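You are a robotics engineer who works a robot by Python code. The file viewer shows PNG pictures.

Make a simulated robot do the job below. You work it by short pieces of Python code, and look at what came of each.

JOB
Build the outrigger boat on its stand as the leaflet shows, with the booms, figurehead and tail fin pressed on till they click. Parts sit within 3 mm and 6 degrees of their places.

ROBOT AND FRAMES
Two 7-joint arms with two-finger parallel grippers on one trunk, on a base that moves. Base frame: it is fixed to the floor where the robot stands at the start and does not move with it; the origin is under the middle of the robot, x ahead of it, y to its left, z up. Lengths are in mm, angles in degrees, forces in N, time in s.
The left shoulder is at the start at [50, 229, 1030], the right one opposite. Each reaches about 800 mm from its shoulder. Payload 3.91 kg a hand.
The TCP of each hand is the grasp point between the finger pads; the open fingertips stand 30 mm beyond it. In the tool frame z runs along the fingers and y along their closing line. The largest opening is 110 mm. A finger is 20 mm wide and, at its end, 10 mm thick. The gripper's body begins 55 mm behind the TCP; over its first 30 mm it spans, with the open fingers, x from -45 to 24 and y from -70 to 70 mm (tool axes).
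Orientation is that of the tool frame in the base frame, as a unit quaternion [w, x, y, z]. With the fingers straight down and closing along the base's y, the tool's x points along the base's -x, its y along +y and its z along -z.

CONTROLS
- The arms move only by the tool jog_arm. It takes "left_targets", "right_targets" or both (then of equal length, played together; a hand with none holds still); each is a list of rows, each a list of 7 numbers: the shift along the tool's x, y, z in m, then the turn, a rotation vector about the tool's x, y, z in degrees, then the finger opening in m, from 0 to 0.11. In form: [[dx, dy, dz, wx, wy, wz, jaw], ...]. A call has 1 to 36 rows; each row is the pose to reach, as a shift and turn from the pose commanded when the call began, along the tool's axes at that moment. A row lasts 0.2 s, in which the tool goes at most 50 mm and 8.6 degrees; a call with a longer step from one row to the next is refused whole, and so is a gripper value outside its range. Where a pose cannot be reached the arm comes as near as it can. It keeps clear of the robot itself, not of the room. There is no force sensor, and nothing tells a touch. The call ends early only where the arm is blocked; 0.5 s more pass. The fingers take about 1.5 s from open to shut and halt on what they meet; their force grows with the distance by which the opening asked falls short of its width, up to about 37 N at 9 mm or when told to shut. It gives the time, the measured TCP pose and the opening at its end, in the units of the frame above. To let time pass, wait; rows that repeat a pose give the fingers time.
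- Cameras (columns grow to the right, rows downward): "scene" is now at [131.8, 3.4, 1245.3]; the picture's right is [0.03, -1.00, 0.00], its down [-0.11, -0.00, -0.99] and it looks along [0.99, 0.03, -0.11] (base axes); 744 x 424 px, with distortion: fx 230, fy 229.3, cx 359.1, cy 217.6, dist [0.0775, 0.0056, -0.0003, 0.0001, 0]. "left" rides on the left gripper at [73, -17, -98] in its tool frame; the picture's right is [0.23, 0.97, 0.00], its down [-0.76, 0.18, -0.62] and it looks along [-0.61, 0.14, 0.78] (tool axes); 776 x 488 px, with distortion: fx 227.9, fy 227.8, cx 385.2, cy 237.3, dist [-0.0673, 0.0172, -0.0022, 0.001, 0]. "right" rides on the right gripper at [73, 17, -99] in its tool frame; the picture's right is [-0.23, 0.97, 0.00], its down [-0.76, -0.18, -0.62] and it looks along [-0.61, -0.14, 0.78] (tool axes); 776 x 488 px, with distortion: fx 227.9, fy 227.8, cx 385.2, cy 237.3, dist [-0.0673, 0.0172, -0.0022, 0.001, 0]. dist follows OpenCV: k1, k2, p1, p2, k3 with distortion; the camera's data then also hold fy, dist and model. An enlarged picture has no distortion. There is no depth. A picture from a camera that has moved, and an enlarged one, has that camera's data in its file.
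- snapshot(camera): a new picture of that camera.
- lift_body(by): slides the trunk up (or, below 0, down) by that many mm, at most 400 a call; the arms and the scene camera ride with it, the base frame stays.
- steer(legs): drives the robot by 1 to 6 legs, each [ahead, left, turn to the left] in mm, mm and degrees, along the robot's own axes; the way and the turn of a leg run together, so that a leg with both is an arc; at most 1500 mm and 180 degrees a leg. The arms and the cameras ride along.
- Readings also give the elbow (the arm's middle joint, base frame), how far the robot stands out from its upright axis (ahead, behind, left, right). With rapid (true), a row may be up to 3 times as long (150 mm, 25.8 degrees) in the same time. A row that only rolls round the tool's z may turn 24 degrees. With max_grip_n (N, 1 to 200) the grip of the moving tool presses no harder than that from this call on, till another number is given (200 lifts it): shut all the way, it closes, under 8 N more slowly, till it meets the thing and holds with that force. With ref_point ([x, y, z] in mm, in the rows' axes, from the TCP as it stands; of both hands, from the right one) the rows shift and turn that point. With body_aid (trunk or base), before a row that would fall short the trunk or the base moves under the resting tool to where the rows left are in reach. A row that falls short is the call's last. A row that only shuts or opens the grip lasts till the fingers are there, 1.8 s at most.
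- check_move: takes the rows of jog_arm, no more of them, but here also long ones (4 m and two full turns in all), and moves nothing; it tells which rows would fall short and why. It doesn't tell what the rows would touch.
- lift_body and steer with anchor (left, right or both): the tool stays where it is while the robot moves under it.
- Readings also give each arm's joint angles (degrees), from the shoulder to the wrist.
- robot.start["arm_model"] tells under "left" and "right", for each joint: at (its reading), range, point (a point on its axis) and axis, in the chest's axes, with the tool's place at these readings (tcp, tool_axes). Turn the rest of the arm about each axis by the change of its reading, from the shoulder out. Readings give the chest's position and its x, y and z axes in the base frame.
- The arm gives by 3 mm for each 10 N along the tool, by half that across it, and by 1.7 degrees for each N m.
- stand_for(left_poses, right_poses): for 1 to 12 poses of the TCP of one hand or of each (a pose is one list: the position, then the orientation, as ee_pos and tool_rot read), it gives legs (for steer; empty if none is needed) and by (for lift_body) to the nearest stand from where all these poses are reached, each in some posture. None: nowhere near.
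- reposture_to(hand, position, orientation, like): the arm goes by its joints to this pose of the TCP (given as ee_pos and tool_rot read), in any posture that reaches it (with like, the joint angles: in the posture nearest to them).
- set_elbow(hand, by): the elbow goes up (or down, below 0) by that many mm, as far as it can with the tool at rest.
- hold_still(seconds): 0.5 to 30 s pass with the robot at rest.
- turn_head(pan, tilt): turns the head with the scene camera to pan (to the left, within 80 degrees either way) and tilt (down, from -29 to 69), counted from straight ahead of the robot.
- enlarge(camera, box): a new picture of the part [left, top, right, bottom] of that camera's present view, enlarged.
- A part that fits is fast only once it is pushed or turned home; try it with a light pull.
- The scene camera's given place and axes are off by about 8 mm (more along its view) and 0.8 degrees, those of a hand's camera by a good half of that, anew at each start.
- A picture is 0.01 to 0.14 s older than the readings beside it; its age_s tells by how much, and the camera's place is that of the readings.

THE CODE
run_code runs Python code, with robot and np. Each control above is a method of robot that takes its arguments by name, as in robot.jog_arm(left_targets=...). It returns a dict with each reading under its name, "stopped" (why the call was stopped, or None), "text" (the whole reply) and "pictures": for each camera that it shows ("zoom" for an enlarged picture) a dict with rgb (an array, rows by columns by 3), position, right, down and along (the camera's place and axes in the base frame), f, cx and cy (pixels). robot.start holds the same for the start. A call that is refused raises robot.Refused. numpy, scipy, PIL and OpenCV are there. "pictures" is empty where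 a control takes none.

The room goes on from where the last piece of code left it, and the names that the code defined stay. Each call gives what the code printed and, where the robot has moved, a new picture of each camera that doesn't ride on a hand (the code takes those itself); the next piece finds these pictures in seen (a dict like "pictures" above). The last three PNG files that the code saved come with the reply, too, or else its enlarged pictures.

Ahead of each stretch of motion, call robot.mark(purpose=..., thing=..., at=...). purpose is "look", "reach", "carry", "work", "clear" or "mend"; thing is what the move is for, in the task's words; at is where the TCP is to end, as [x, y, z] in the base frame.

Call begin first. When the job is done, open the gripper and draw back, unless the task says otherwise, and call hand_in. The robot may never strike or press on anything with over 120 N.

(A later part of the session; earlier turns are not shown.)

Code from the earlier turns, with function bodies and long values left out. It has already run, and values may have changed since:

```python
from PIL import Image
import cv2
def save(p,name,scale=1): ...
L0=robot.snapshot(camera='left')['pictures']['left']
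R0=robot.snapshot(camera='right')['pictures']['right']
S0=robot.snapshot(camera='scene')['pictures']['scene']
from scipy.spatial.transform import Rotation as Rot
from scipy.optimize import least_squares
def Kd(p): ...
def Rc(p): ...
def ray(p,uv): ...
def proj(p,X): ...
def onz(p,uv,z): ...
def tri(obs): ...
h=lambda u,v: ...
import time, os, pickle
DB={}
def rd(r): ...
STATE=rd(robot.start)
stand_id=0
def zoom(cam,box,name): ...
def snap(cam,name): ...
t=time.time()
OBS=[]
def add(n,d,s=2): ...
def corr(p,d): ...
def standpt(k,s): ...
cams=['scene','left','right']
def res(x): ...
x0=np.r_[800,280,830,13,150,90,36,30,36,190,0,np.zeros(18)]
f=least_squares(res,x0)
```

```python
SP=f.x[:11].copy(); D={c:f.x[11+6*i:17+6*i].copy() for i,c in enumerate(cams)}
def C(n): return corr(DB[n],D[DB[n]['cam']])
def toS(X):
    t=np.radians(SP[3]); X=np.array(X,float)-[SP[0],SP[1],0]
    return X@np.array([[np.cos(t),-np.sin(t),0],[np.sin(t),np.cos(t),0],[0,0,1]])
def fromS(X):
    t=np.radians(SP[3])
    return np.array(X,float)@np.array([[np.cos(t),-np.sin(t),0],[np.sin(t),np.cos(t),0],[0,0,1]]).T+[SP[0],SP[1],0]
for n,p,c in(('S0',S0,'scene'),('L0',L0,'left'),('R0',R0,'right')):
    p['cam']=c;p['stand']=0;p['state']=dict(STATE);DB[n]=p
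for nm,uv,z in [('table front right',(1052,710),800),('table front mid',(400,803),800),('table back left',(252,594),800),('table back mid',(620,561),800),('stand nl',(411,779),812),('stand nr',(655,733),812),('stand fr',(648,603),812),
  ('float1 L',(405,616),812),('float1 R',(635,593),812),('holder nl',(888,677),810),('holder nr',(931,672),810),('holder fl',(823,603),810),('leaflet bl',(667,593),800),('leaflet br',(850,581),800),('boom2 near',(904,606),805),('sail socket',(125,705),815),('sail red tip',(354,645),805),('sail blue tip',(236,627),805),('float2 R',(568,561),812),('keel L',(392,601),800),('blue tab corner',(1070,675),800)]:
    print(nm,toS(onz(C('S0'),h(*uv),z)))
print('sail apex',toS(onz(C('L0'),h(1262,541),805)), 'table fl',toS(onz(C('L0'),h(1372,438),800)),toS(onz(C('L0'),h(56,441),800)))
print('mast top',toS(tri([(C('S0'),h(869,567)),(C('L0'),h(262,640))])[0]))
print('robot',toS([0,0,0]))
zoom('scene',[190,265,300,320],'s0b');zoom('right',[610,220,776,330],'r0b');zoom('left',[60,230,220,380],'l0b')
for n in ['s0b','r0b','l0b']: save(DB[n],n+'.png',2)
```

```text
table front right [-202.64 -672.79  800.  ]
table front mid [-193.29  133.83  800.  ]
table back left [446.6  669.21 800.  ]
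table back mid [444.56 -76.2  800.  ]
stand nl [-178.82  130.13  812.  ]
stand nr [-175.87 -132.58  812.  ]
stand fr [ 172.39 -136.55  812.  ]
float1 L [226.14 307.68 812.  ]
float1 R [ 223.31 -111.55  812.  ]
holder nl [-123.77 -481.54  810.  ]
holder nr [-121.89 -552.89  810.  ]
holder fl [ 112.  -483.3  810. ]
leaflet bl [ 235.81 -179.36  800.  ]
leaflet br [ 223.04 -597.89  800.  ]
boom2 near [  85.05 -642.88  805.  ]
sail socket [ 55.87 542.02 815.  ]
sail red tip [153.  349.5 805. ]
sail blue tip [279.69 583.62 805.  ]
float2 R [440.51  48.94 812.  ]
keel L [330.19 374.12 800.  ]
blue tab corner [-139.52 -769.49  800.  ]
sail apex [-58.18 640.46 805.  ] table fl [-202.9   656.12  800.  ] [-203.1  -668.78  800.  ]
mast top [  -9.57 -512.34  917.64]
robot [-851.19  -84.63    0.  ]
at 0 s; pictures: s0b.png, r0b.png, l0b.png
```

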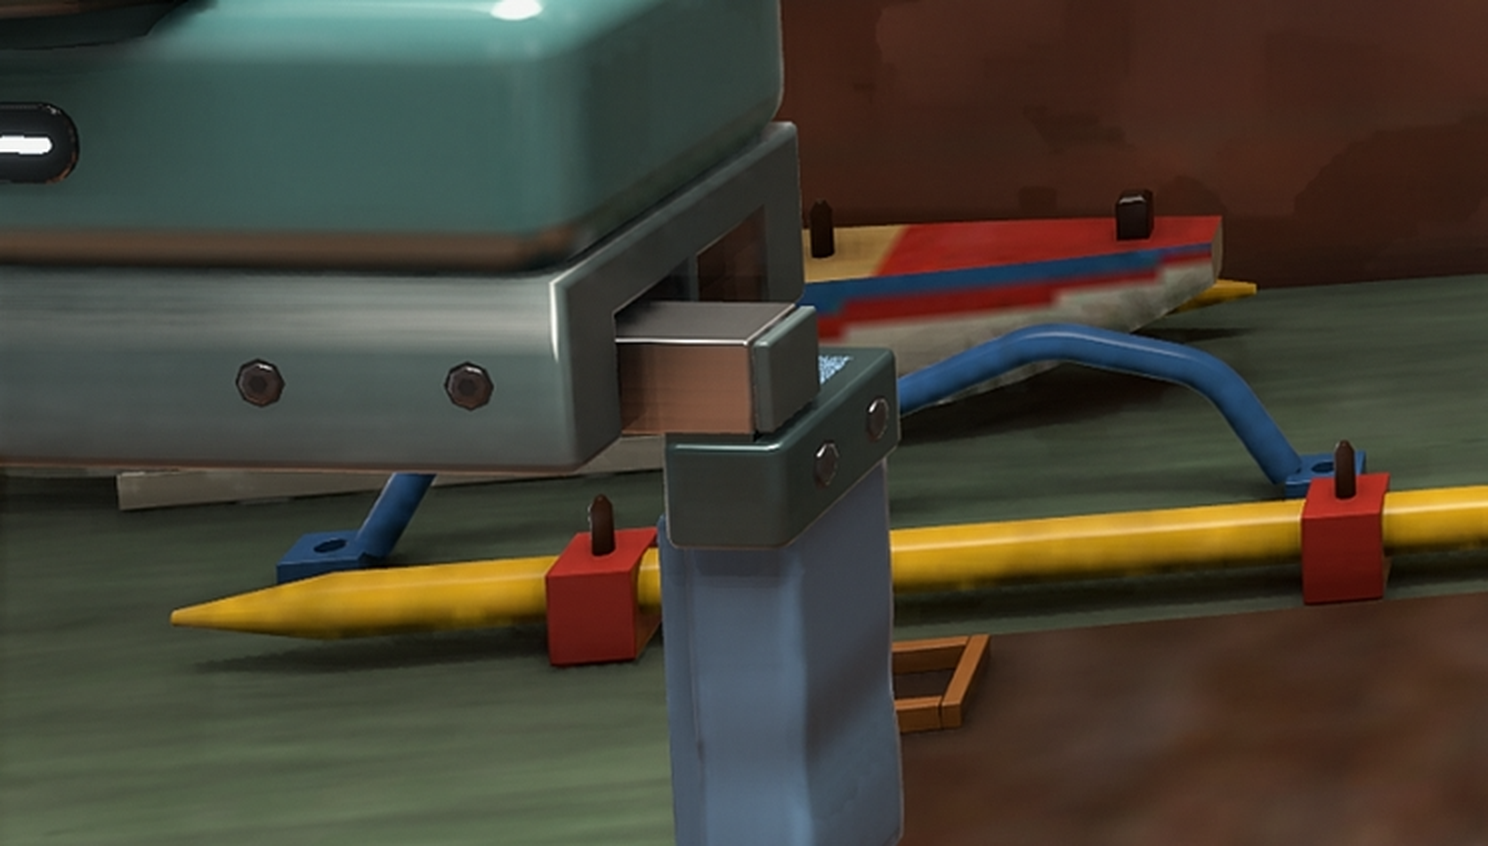

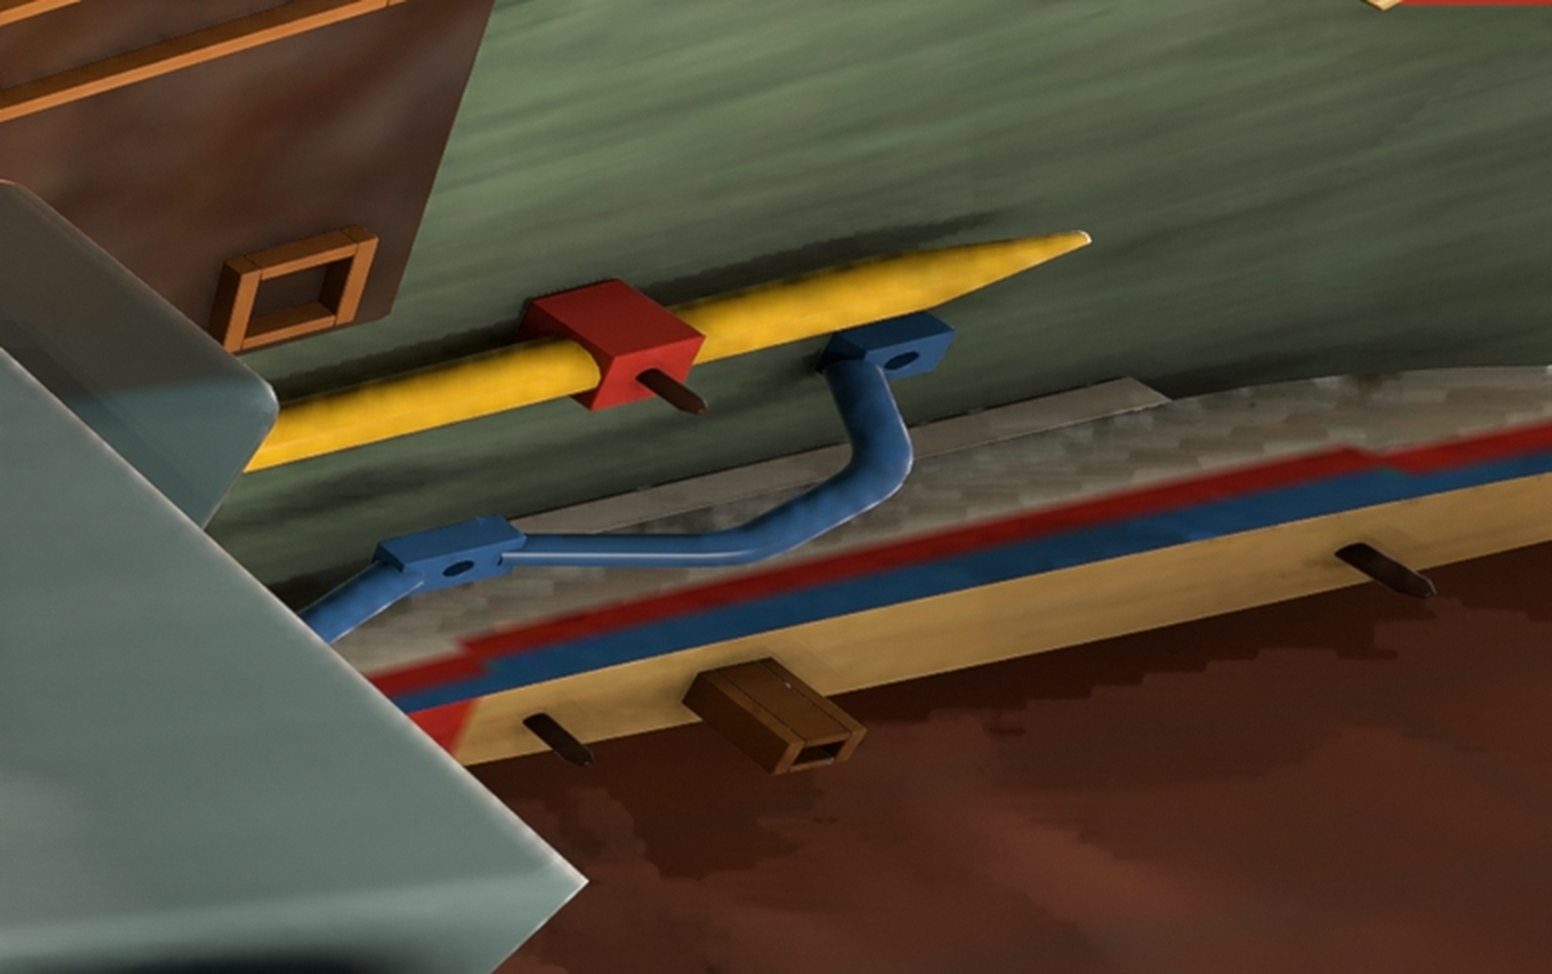

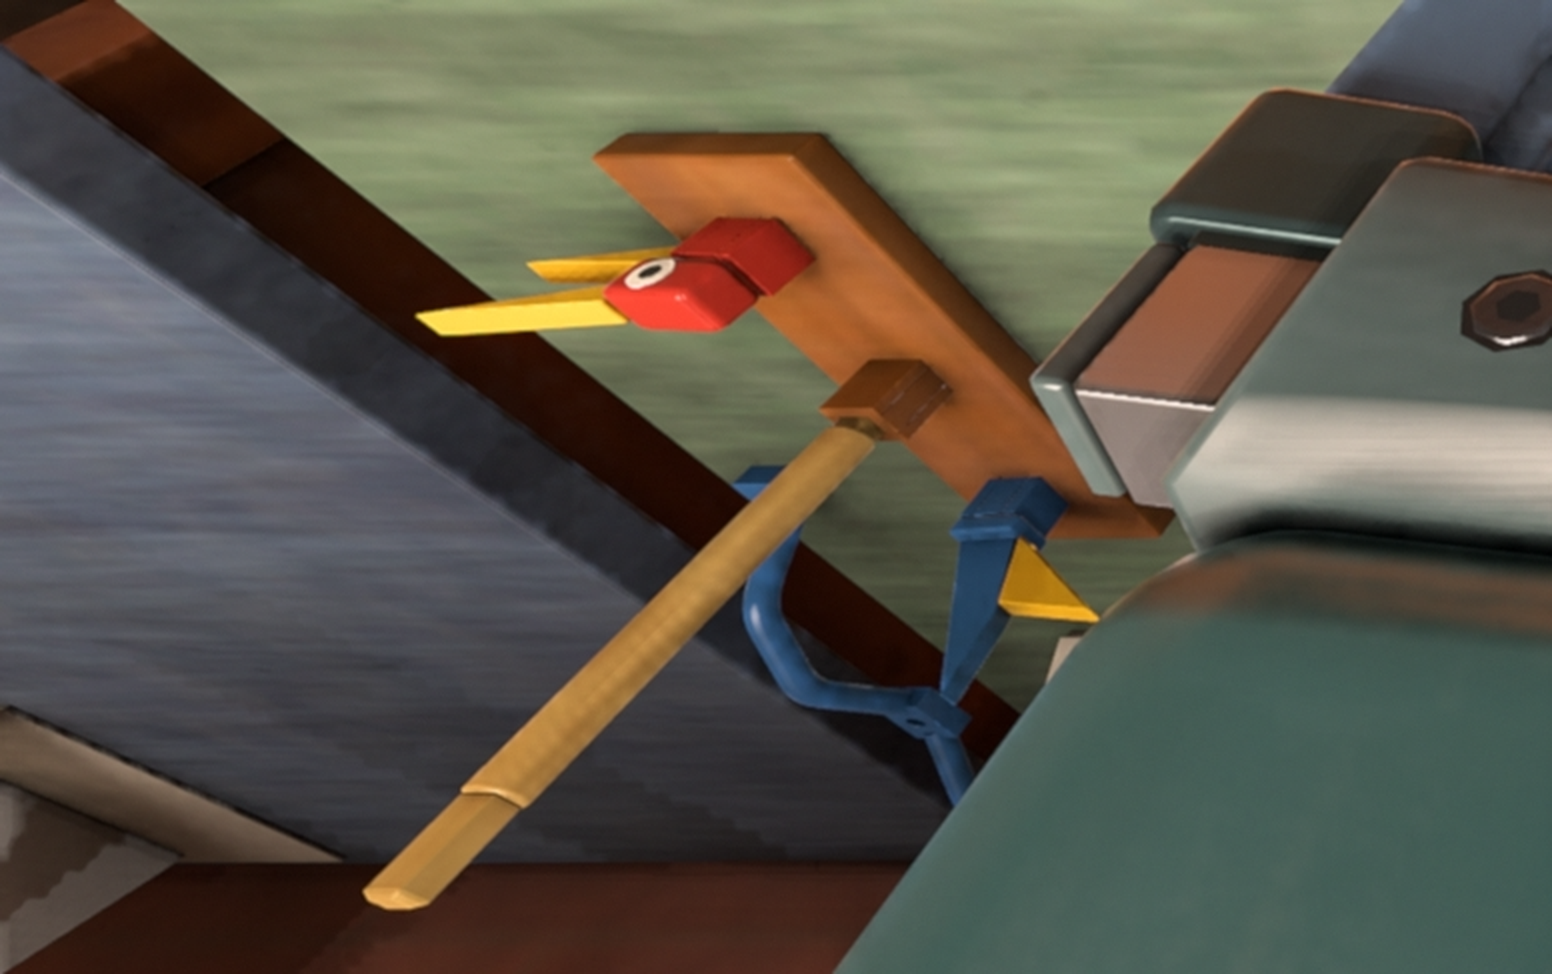

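```python
robot.mark(purpose='look',thing='the stand and the room before the table',at=[439,244,1056])
r=robot.turn_head(pan=0,tilt=58); STATE=rd(r); print(r['text'])
p=snap('scene','S1'); save(p,'S1.png',2)
print({k:v for k,v in p.items() if k not in('rgb','state')})
```

```text
clock: 1.6
left_ee_pos: [439.0, 243.6, 1056.3]
left_tool_rot: [0.0, 0.001, 1.0, -0.001]
left_opening: 110.0
left_joint angles: [110.6, 47.3, -78.3, 94.0, 107.3, -115.2, 52.0]
left_elbow: [258.3, 444.3, 1109.7]
right_ee_pos: [455.2, -154.2, 1146.7]
right_tool_rot: [0.0, 0.001, 1.0, 0.0]
right_opening: 110.1
right_joint angles: [127.2, 27.4, -89.9, 72.8, -61.6, 115.2, -128.0]
right_elbow: [276.1, -353.0, 1202.6]
trunk travel left (down, up): [-250.0, 253.0]
robot x, y, heading: [-0.1, 1.1, 0.2]
stands out: [503.0, 295.0, 511.0, 416.0]
chest position: [-1.1, 0.4, 1030.5]
chest axes: [[1.0, 0.0, 0.0], [0.0, 1.0, 0.0], [0.0, 0.0, 1.0]]
head pan, tilt: [-0.1, 58.0]
{'position': array([ 103.8,   -0.1, 1159.3]), 'right': array([-0., -1.,  0.]), 'down': array([-0.85,  0.  , -0.53]), 'along': array([ 0.53, -0.  , -0.85]), 'f': 230.0, 'cx': 359.1, 'cy': 217.6, 'fy': 229.3, 'dist': array([ 0.08,  0.01, -0.  ,  0.  ,  0.  ]), 'model': 'radial', 'age_s': 0.032, 'cam': 'scene', 'stand': 0}
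at 2 s; pictures: scene, S1.png
```

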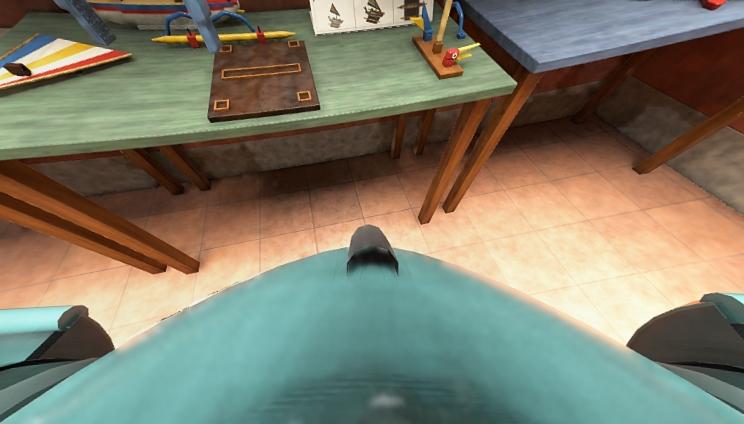

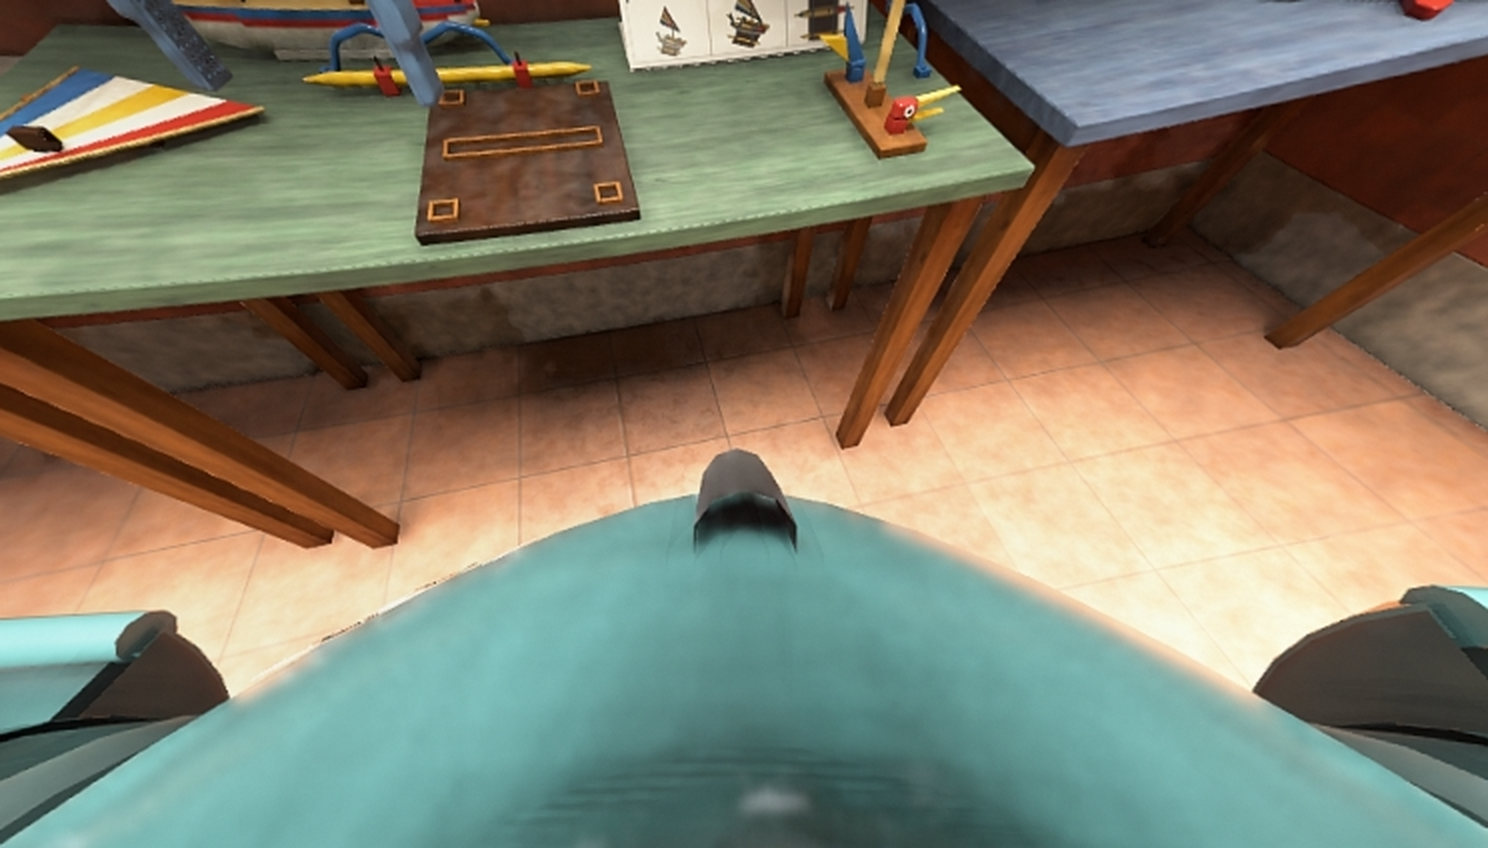

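```python
AM=robot.start['arm_model']
def fk(hand,q,full=False):
    m=AM[hand]; R=np.eye(3); t=np.zeros(3); pts=[];axs=[]
    for i in range(7):
        a=np.array(m['axis'][i],float);a/=np.linalg.norm(a);p=np.array(m['point'][i],float)
        pts.append(R@p+t);axs.append(R@a)
        th=np.radians(q[i]-m['at'][i]);Kx=np.array([[0,-a[2],a[1]],[a[2],0,-a[0]],[-a[1],a[0],0]])
        Ri=np.eye(3)+np.sin(th)*Kx+(1-np.cos(th))*Kx@Kx
        t=R@(p-Ri@p)+t;R=R@Ri
    P=R@np.array(m['tcp'])+t;T=R@np.array(m['tool_axes']).T
    return (P,T,np.array(pts),np.array(axs)) if full else (P,T)
def ik(hand,P,T,q0,it=60):
    rg=np.array(AM[hand]['range']);q=np.array(q0,float)
    for _ in range(it):
        p,t,pts,axs=fk(hand,q,True)
        e=np.r_[(P-p)/200,Rot.from_matrix(T@t.T).as_rotvec()]
        if np.linalg.norm(e)<1e-3:break
        J=np.vstack([np.cross(axs,p-pts).T/200,axs.T]);W=np.ones(7)
        for _2 in range(3):
            Jw=J*W;dq=np.degrees(Jw.T@np.linalg.solve(Jw@Jw.T+2e-3*np.eye(6),e))*W
            bad=((q<=rg[:,0]+1e-6)&(dq<0))|((q>=rg[:,1]-1e-6)&(dq>0))
            if not bad.any():break
            W[bad]=0
        m=np.abs(dq).max()
        if m>15:dq*=15/m
        q=np.clip(q+dq,rg[:,0],rg[:,1])
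    return q,np.linalg.norm(e[:3])*200,np.degrees(np.linalg.norm(e[3:]))
def q2R(q): return Rot.from_quat([q[1],q[2],q[3],q[0]]).as_matrix()
def R2q(R):
    x=Rot.from_matrix(R).as_quat(); return [float(x[3]),float(x[0]),float(x[1]),float(x[2])]
zoom('scene',[195,30,335,125],'s1a');zoom('scene',[75,0,260,60],'s1b');zoom('scene',[0,15,150,100],'s1c')
for n in ['s1a','s1b','s1c']: save(DB[n],n+'.png',2)
```

```text
at 2 s; pictures: s1a.png, s1b.png, s1c.png
```

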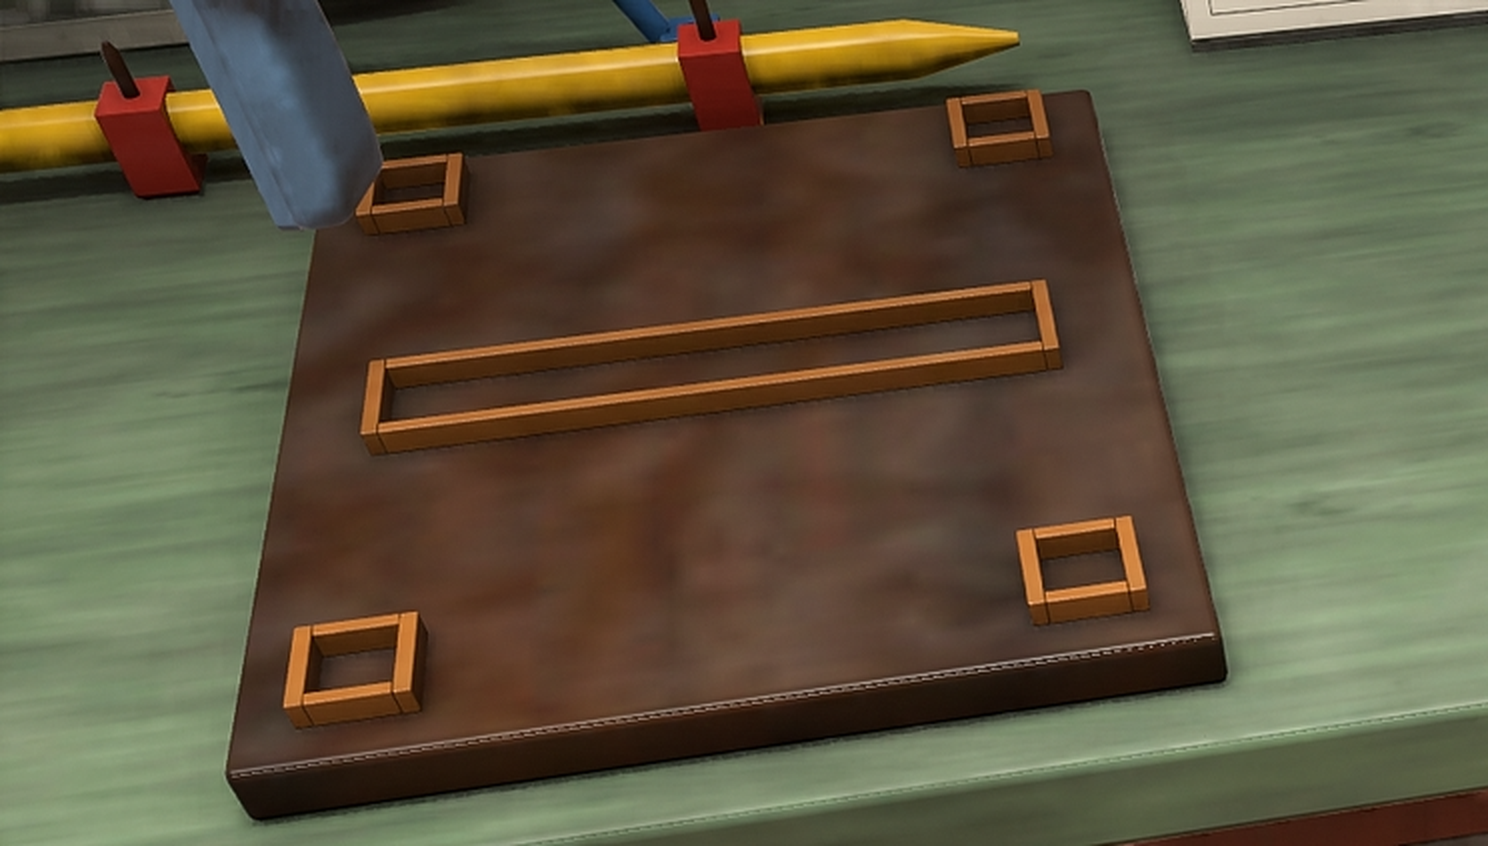

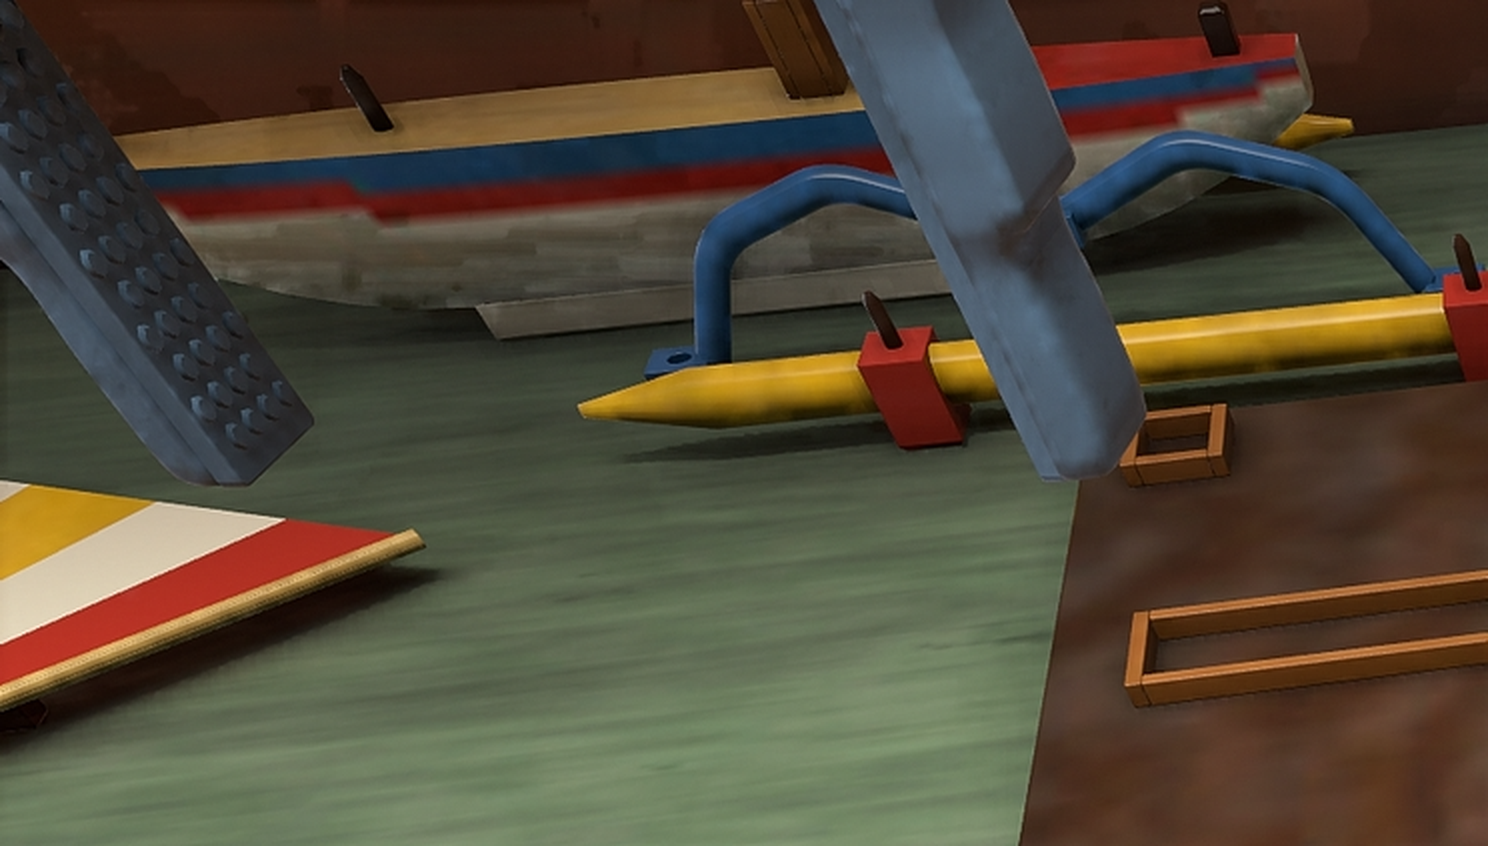

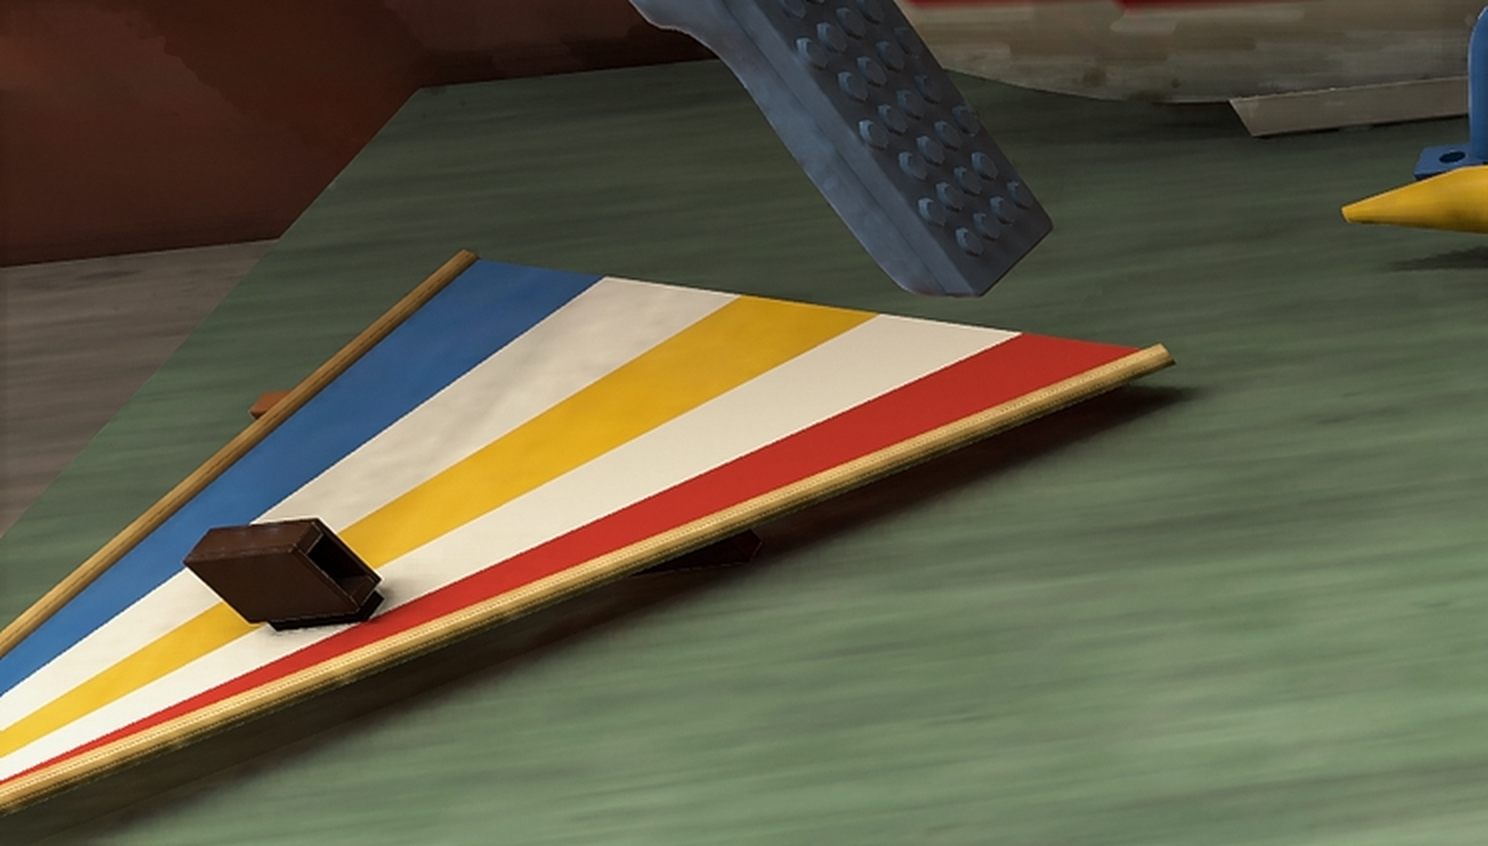

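```python
add('s1a',{'NL.nl':(284,707),'NL.nr':(411,691),'NL.fr':(416,612),'NL.fl':(293,628),'NR.nl':(1027,603),'NR.nr':(1146,588),'NR.fr':(1130,516),'NR.fl':(1017,531),
 'C.nl':(361,435),'C.fl':(368,361),'C.fr':(1045,280),'C.nr':(1058,348),'FR.fl':(947,99),'FR.fr':(1040,90),'FR.nr':(1048,138),'FR.nl':(953,148),'FL.fr':(461,153),'FL.nr':(458,203)})
f=least_squares(res,f.x); print(f.x[:11],f.x[11:].reshape(3,6),np.sqrt(np.mean(f.fun**2)))
print(np.sqrt(np.diag(np.linalg.inv(f.jac.T@f.jac))))
SP=f.x[:11].copy(); D={c:f.x[11+6*i:17+6*i].copy() for i,c in enumerate(cams)}
g=lambda u,v:(u/2-.5,v/2-.5)
def T(*o):
    X,e=tri([(C(n),g(*uv)) for n,uv in o]); return toS(X),e
def Zp(n,uv,z): return toS(onz(C(n),g(*uv),z))
print('float1 pegL top',T(('s0b',(600,495)),('r0b',(706,410)),('s1b',(866,292))))
print('float1 L tip',T(('s0b',(173,618)),('r0b',(1088,238)),('s1b',(580,410))))
print('float1 block bottom nl',T(('s0b',(552,664)),('r0b',(617,279)),('s1b',(902,447))))
print('float1 block top nl',T(('s0b',(546,574)),('r0b',(706,336)),('s1b',(860,366))))
print('boom1 holeL',T(('s0b',(331,545)),('r0b',(902,360)),('s1b',(679,358))))
print('keel nl',T(('s0b',(120,509)),('r0b',(1130,377)),('s1b',(497,339))))
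print('hull aft peg top',T(('r0b',(1436,594)),('s1b',(344,66))))
print('hull aft peg base',T(('r0b',(1352,552)),('s1b',(383,127))))
print('hull fore peg top',T(('r0b',(593,763)),('s0b',(821,200))))
print('socket base nl',T(('r0b',(768,659)),('s1b',(790,98))))
print('bow peg base',T(('s0b',(1134,236)),('s1b',(1225,53))))
print('float2 tip',Zp('s0b',(1255,289),826),Zp('s1b',(1352,126),826))
print('stand bottom',T(('s0a',(136,720)),('l0a',(1425,297)),('r0a',(1170,123))))
```

```text
[809.15 280.12 820.75  13.11 140.23 100.21  37.22  33.24  43.31 211.58  -0.01] [[ -3.6   -3.09 -12.75  -0.01  -0.45   0.07]
 [  0.82   3.96 -10.19   0.1    0.16   0.26]
 [  0.62   3.28   5.03   0.05  -0.57  -0.02]] 0.7892004135348174
[5.41 2.99 3.08 0.07 1.15 0.68 0.33 0.25 0.65 1.46 0.18 2.46 1.1  0.63 0.09 0.07 0.03 2.47 2.35 2.   0.25 0.23 0.08 2.36 2.32 2.33 0.15 0.12 0.12]
float1 pegL top (array([219.43, 197.87, 842.16]), [0.1, 0.2, 0.1])
float1 L tip (array([222.54, 308.89, 815.82]), [0.3, 0.2, 0.1])
float1 block bottom nl (array([208.28, 208.6 , 799.57]), [0.5, 0.2, 0.4])
float1 block top nl (array([207.82, 208.55, 825.6 ]), [0.5, 0.1, 0.6])
boom1 holeL (array([280.85, 291.07, 807.19]), [0.2, 0.4, 0.2])
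keel nl (array([338.78, 371.82, 798.85]), [0.3, 0.3, 0.3])
hull aft peg top (array([350.55, 370.24, 878.32]), [0.0, 0.0])
hull aft peg base (array([355.82, 372.33, 859.28]), [0.1, 0.1])
hull fore peg top (array([349.35, 169.65, 878.58]), [0.0, 0.0])
socket base nl (array([347.32, 230.87, 858.93]), [0.4, 0.4])
bow peg base (array([347.96,  75.17, 860.36]), [0.0, 0.0])
float2 tip [384.27  43.3  826.  ] [378.01  42.33 826.  ]
stand bottom (array([-174.47,  134.46,  800.42]), [0.7, 0.2, 0.8])
at 2 s; pictures: none, as the robot has not moved
```

```python
print(Zp('s0b',(1255,289),816),Zp('s1b',(1352,126),816))
R_DOWN=np.array([[-1,0,0],[0,1,0],[0,0,-1.]])
CMD={'left':[np.array([439.,243.4,1056.0]),R_DOWN.copy(),0.11],'right':[np.array([455.3,-154.1,1147.5]),R_DOWN.copy(),0.11]}
def rows_for(hand,poses):
    P0,R0,_=CMD[hand]; out=[]
    for P,R,j in poses:
        out.append([*map(float,R0.T@(np.array(P)-P0)/1000),*map(float,np.degrees(Rot.from_matrix(R0.T@R).as_rotvec())),float(np.clip(j,0,0.11))])
    return out
def Rz(a): return Rot.from_euler('z',a,degrees=True).as_matrix()
def Ry(a): return Rot.from_euler('y',a,degrees=True).as_matrix()
def Rx(a): return Rot.from_euler('x',a,degrees=True).as_matrix()
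ps=[(CMD['left'][0],Rz(-a)@R_DOWN,0.11) for a in np.linspace(15,179,12)]
r=robot.check_move(left_targets=rows_for('left',ps)); print(r['text']); print({k:v for k,v in r.items() if k!='text'})
```

```text
[410.66  46.91 816.  ] [410.75  46.7  816.  ]
every row is in reach
{'stopped': None, 'every row is in reach': '', 'pictures': {}}
at 2 s; pictures: scene
```

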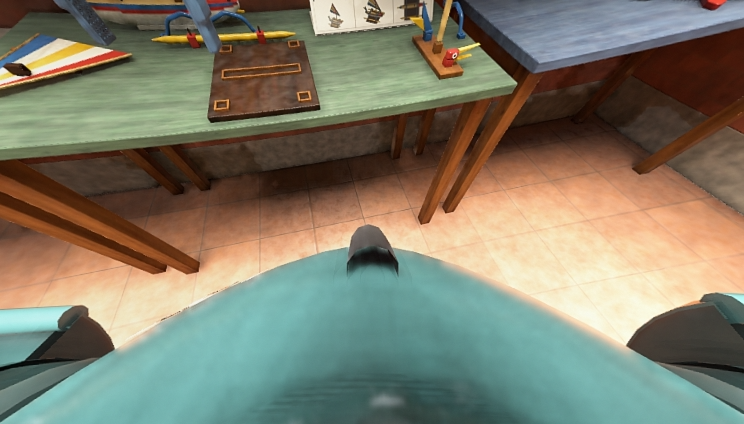

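```python
from scipy.spatial.transform import Slerp
LOG=[]
def path(hand,wps,v=200.,w=38.,ease=True,blend=0.,maxrows=36,roll=100.):
    """wps: list of (P,R,jaw). smooth, time-scaled rows. v mm/s, w deg/s"""
    pts=[tuple(CMD[hand])]+[(np.array(P,float),R,j) for P,R,j in wps]
    dur=[]
    for a,b in zip(pts[:-1],pts[1:]):
        rv=np.degrees(Rot.from_matrix(a[1].T@b[1]).as_rotvec())
        dur.append(max(np.linalg.norm(b[0]-a[0])/v,np.linalg.norm(rv)/w,1e-3))
    ts=np.r_[0,np.cumsum(dur)]
    N=600; tt=np.linspace(0,ts[-1],N)
    P=np.array([np.interp(tt,ts,[p[0][i] for p in pts]) for i in range(3)]).T
    J=np.interp(tt,ts,[p[2] for p in pts])
    Q=Slerp(ts,Rot.from_matrix([p[1] for p in pts]))(tt).as_quat()
    for i in range(1,N):
        if Q[i]@Q[i-1]<0:Q[i]*=-1
    if blend>0 and len(pts)>2:
        k=max(1,int(blend/v/ts[-1]*N)); k=min(k,N//3)
        def sm(A):
            B=np.vstack([2*A[0]-A[k:0:-1],A,2*A[-1]-A[-2:-k-2:-1]])
            return np.array([np.convolve(B[:,i],np.ones(2*k+1)/(2*k+1),'valid') for i in range(A.shape[1])]).T
        P=sm(P);Q=sm(Q)
    ta=min(0.4,ts[-1]) if ease else 0
    n=max(1,int(np.ceil((ts[-1]+ta)/0.2-1e-6))); Tt=n*0.2
    t=np.arange(1,n+1)*0.2
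    if ta>0:
        ta=min(ta,Tt/2); vm=1/(Tt-ta)
        s=np.where(t<ta,.5*vm*t**2/ta,np.where(t>Tt-ta,1-.5*vm*(Tt-t)**2/ta,vm*(t-ta/2)))
    else: s=t/Tt
    out=[]
    for x in np.clip(s,0,1)*(N-1):
        i=min(int(x),N-2);a=x-i
        out.append((P[i]*(1-a)+P[i+1]*a,Rot.from_quat(Q[i]*(1-a)+Q[i+1]*a).as_matrix(),J[i]*(1-a)+J[i+1]*a))
    out[-1]=pts[-1]
    return out
def status(r,hands=('left','right')):
    s=f"t={r['clock']} stopped={r['stopped']}"
    for hd in hands:
        e=np.degrees(Rot.from_matrix(q2R(r[hd+'_tool_rot'])@CMD[hd][1].T).as_rotvec())
        s+=f"\n {hd}: S={toS(r[hd+'_ee_pos'])} err(S)={toS(r[hd+'_ee_pos'])-toS(CMD[hd][0])} rot={e} open={r[hd+'_opening']} q={r[hd+'_joint angles']} elbow={toS(r[hd+'_elbow'])}"
    return s+f"\n chest={r['chest position']} base={r['robot x, y, heading']}"
def play(left=None,right=None,**kw):
    global STATE
    tr={k:list(v) for k,v in(('left',left),('right',right)) if v}
    n=max(len(v) for v in tr.values())
    for k in tr: tr[k]+=[tr[k][-1]]*(n-len(tr[k]))
    for i in range(0,n,36):
        r=robot.jog_arm(**{k+'_targets':rows_for(k,v[i:i+36]) for k,v in tr.items()},**kw)
        for k,v in tr.items():
            p=v[i:i+36][-1]; CMD[k]=[np.array(p[0],float),p[1],p[2]]
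        STATE=rd(r); LOG.append((STATE,{k:tuple(v) for k,v in CMD.items()}))
        if r['stopped']: print(r['text']); break
    print(status(r,list(tr)))
    extra=[l for l in r['text'].split('\n') if l.split(':')[0] not in robot.start]
    if extra: print(extra)
    return r
def check(left=None,right=None):
    tr={k:list(v) for k,v in(('left',left),('right',right)) if v}
    for k,v in tr.items():
        if len(v)>36: tr[k]=[v[i] for i in np.linspace(0,len(v)-1,36).round().astype(int)]
    n=max(len(v) for v in tr.values())
    for k in tr: tr[k]+=[tr[k][-1]]*(n-len(tr[k]))
    t=robot.check_move(**{k+'_targets':rows_for(k,v) for k,v in tr.items()})['text']; print(n,'rows:',t); return t.startswith('every row')
ps=path('left',[([490,290,1056],Rz(-85)@R_DOWN,0.08)])
if check(left=ps):
    robot.mark(purpose='reach',thing='hull',at=[490,290,1056])
    play(left=ps)
    save(snap('left','L1'),'L1.png',2)
```

```text
14 rows: every row is in reach
t=4.7 stopped=None
 left: S=[-306.86   82.85 1055.9 ] err(S)=[ 1.73  0.83 -0.1 ] rot=[ 0.07  0.25 -0.22] open=80.7 q=[120.9, 45.9, -97.9, 79.3, 108.8, -108.1, -50.1] elbow=[-507.97  281.35 1150.3 ]
 chest=[0.3, -0.1, 1031.6] base=[-0.1, 1.1, 0.2]
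["left joints allow a turn about the tool's z of: [120.0, -230.0]"]
at 5 s; pictures: scene, L1.png
```

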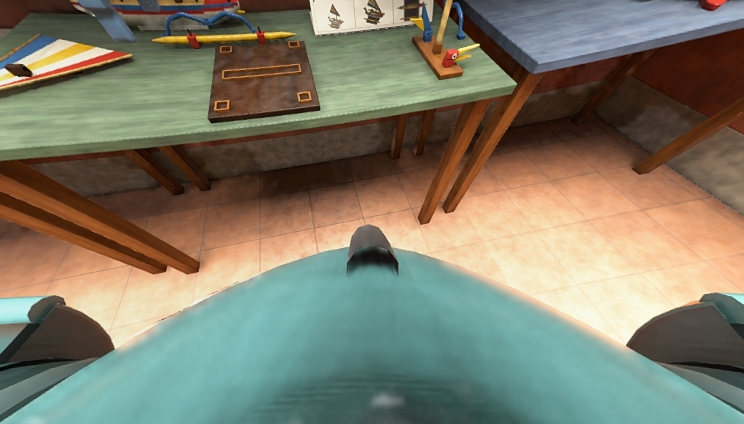

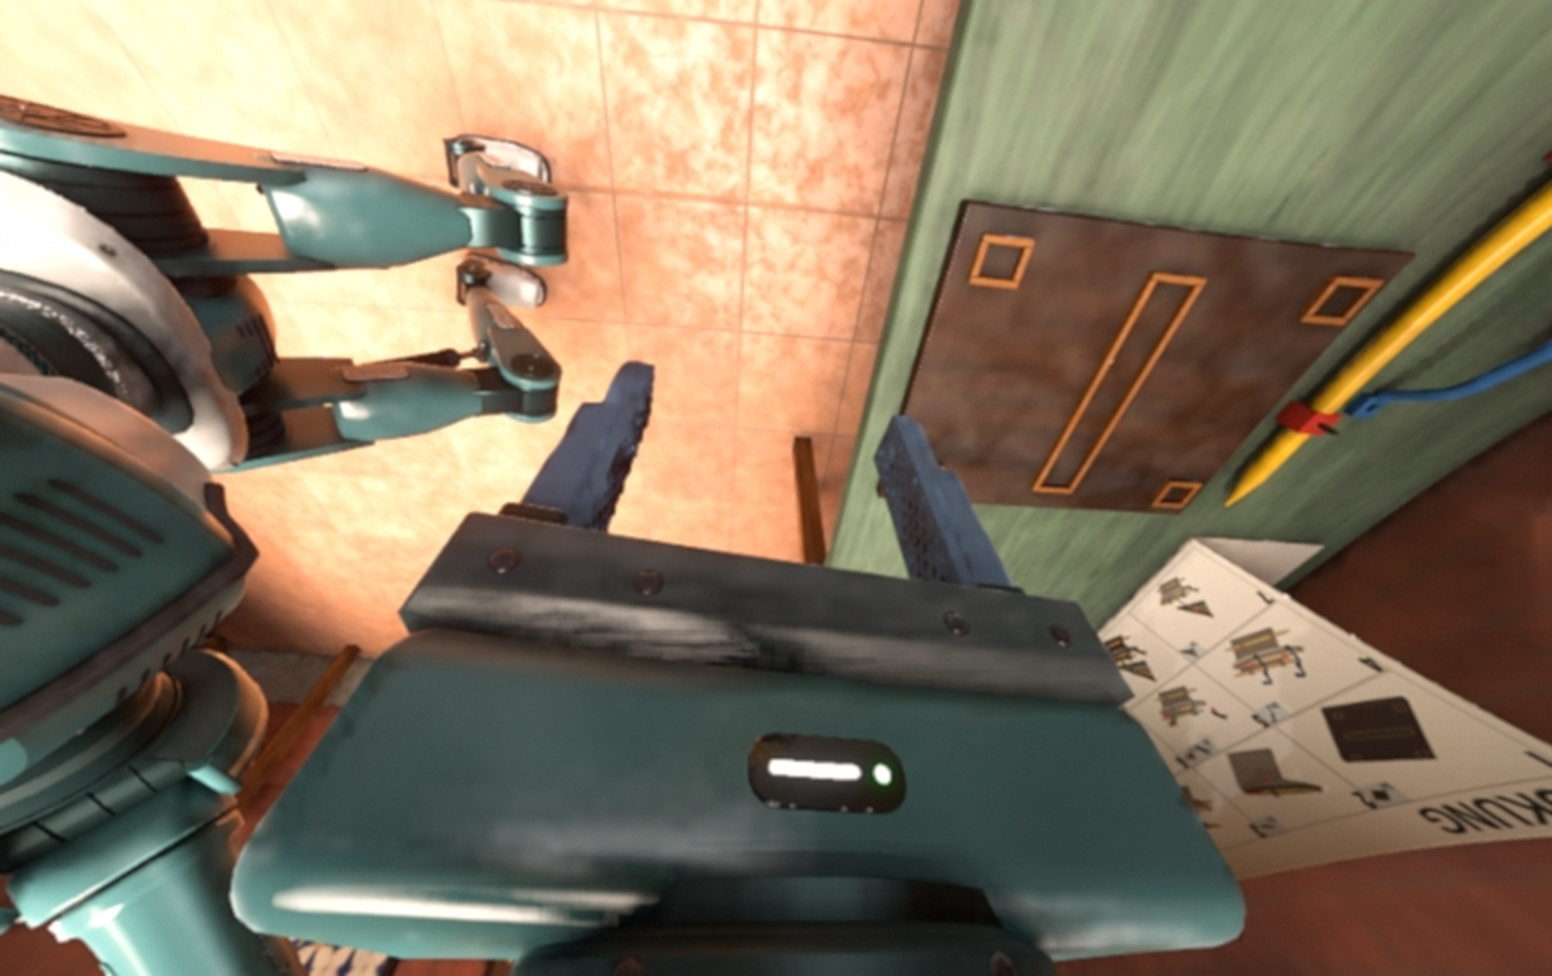

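```python
p=C('L1')
def ony(p,uv,y):
    v=ray(p,uv);o=p['position'];return o+v*(y-o[1])/v[1]
for nm,uv in [('chest emblem',(257,552)),('chest low',(222,486)),('waist ring',(215,360)),('waist ring2',(246,440)),('pelvis',(275,335)),('chest top',(215,640))]: print(nm,ony(p,g(*uv),0))
def sym(p,a,b):
    f=least_squares(lambda x:np.r_[proj(p,x)-g(*a),proj(p,x*[1,-1,1])-g(*b)],[100,100,500]);return f.x,f.fun
for nm,a,b in [('knee',(566,228),(557,395)),('thigh top',(280,215),(337,420)),('toe',(550,170),(545,290))]: print(nm,*sym(p,a,b))
im=cv2.resize(DB['L1']['rgb'].astype(np.uint8),None,fx=2,fy=2,interpolation=cv2.INTER_CUBIC)
for z,col in((800,(255,0,0)),(760,(255,255,0))):
  for rr in (100,150,200):
    a=np.radians(np.linspace(-100,60,60));X=np.c_[rr*np.cos(a),rr*np.sin(a),0*a+z]
    cv2.polylines(im,[((proj(p,X)+.5)*2).astype(np.int32)],False,col,1)
Image.fromarray(im).save('o.png')
zoom('left',[450,90,720,270],'l1a');save(DB['l1a'],'l1a.png',2)
zoom('scene',[60,0,260,60],'s1d');save(DB['s1d'],'s1d.png',2)
```

```text
chest emblem [164.47   0.   942.12]
chest low [ 95.26   0.   887.62]
waist ring [-45.51   0.   727.41]
waist ring2 [ 67.06   0.   830.4 ]
pelvis [-44.96   0.   653.91]
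chest top [ 194.65    0.   1011.69]
knee [208.01 150.76 399.12] [-0.15 -0.01  0.19  0.01]
thigh top [-22.69 134.55 625.43] [-1.26  0.41  1.74 -0.54]
toe [ 15.19 139.78 -44.68] [-0.16 -0.01  0.18  0.01]
at 5 s; pictures: o.png, l1a.png, s1d.png
```

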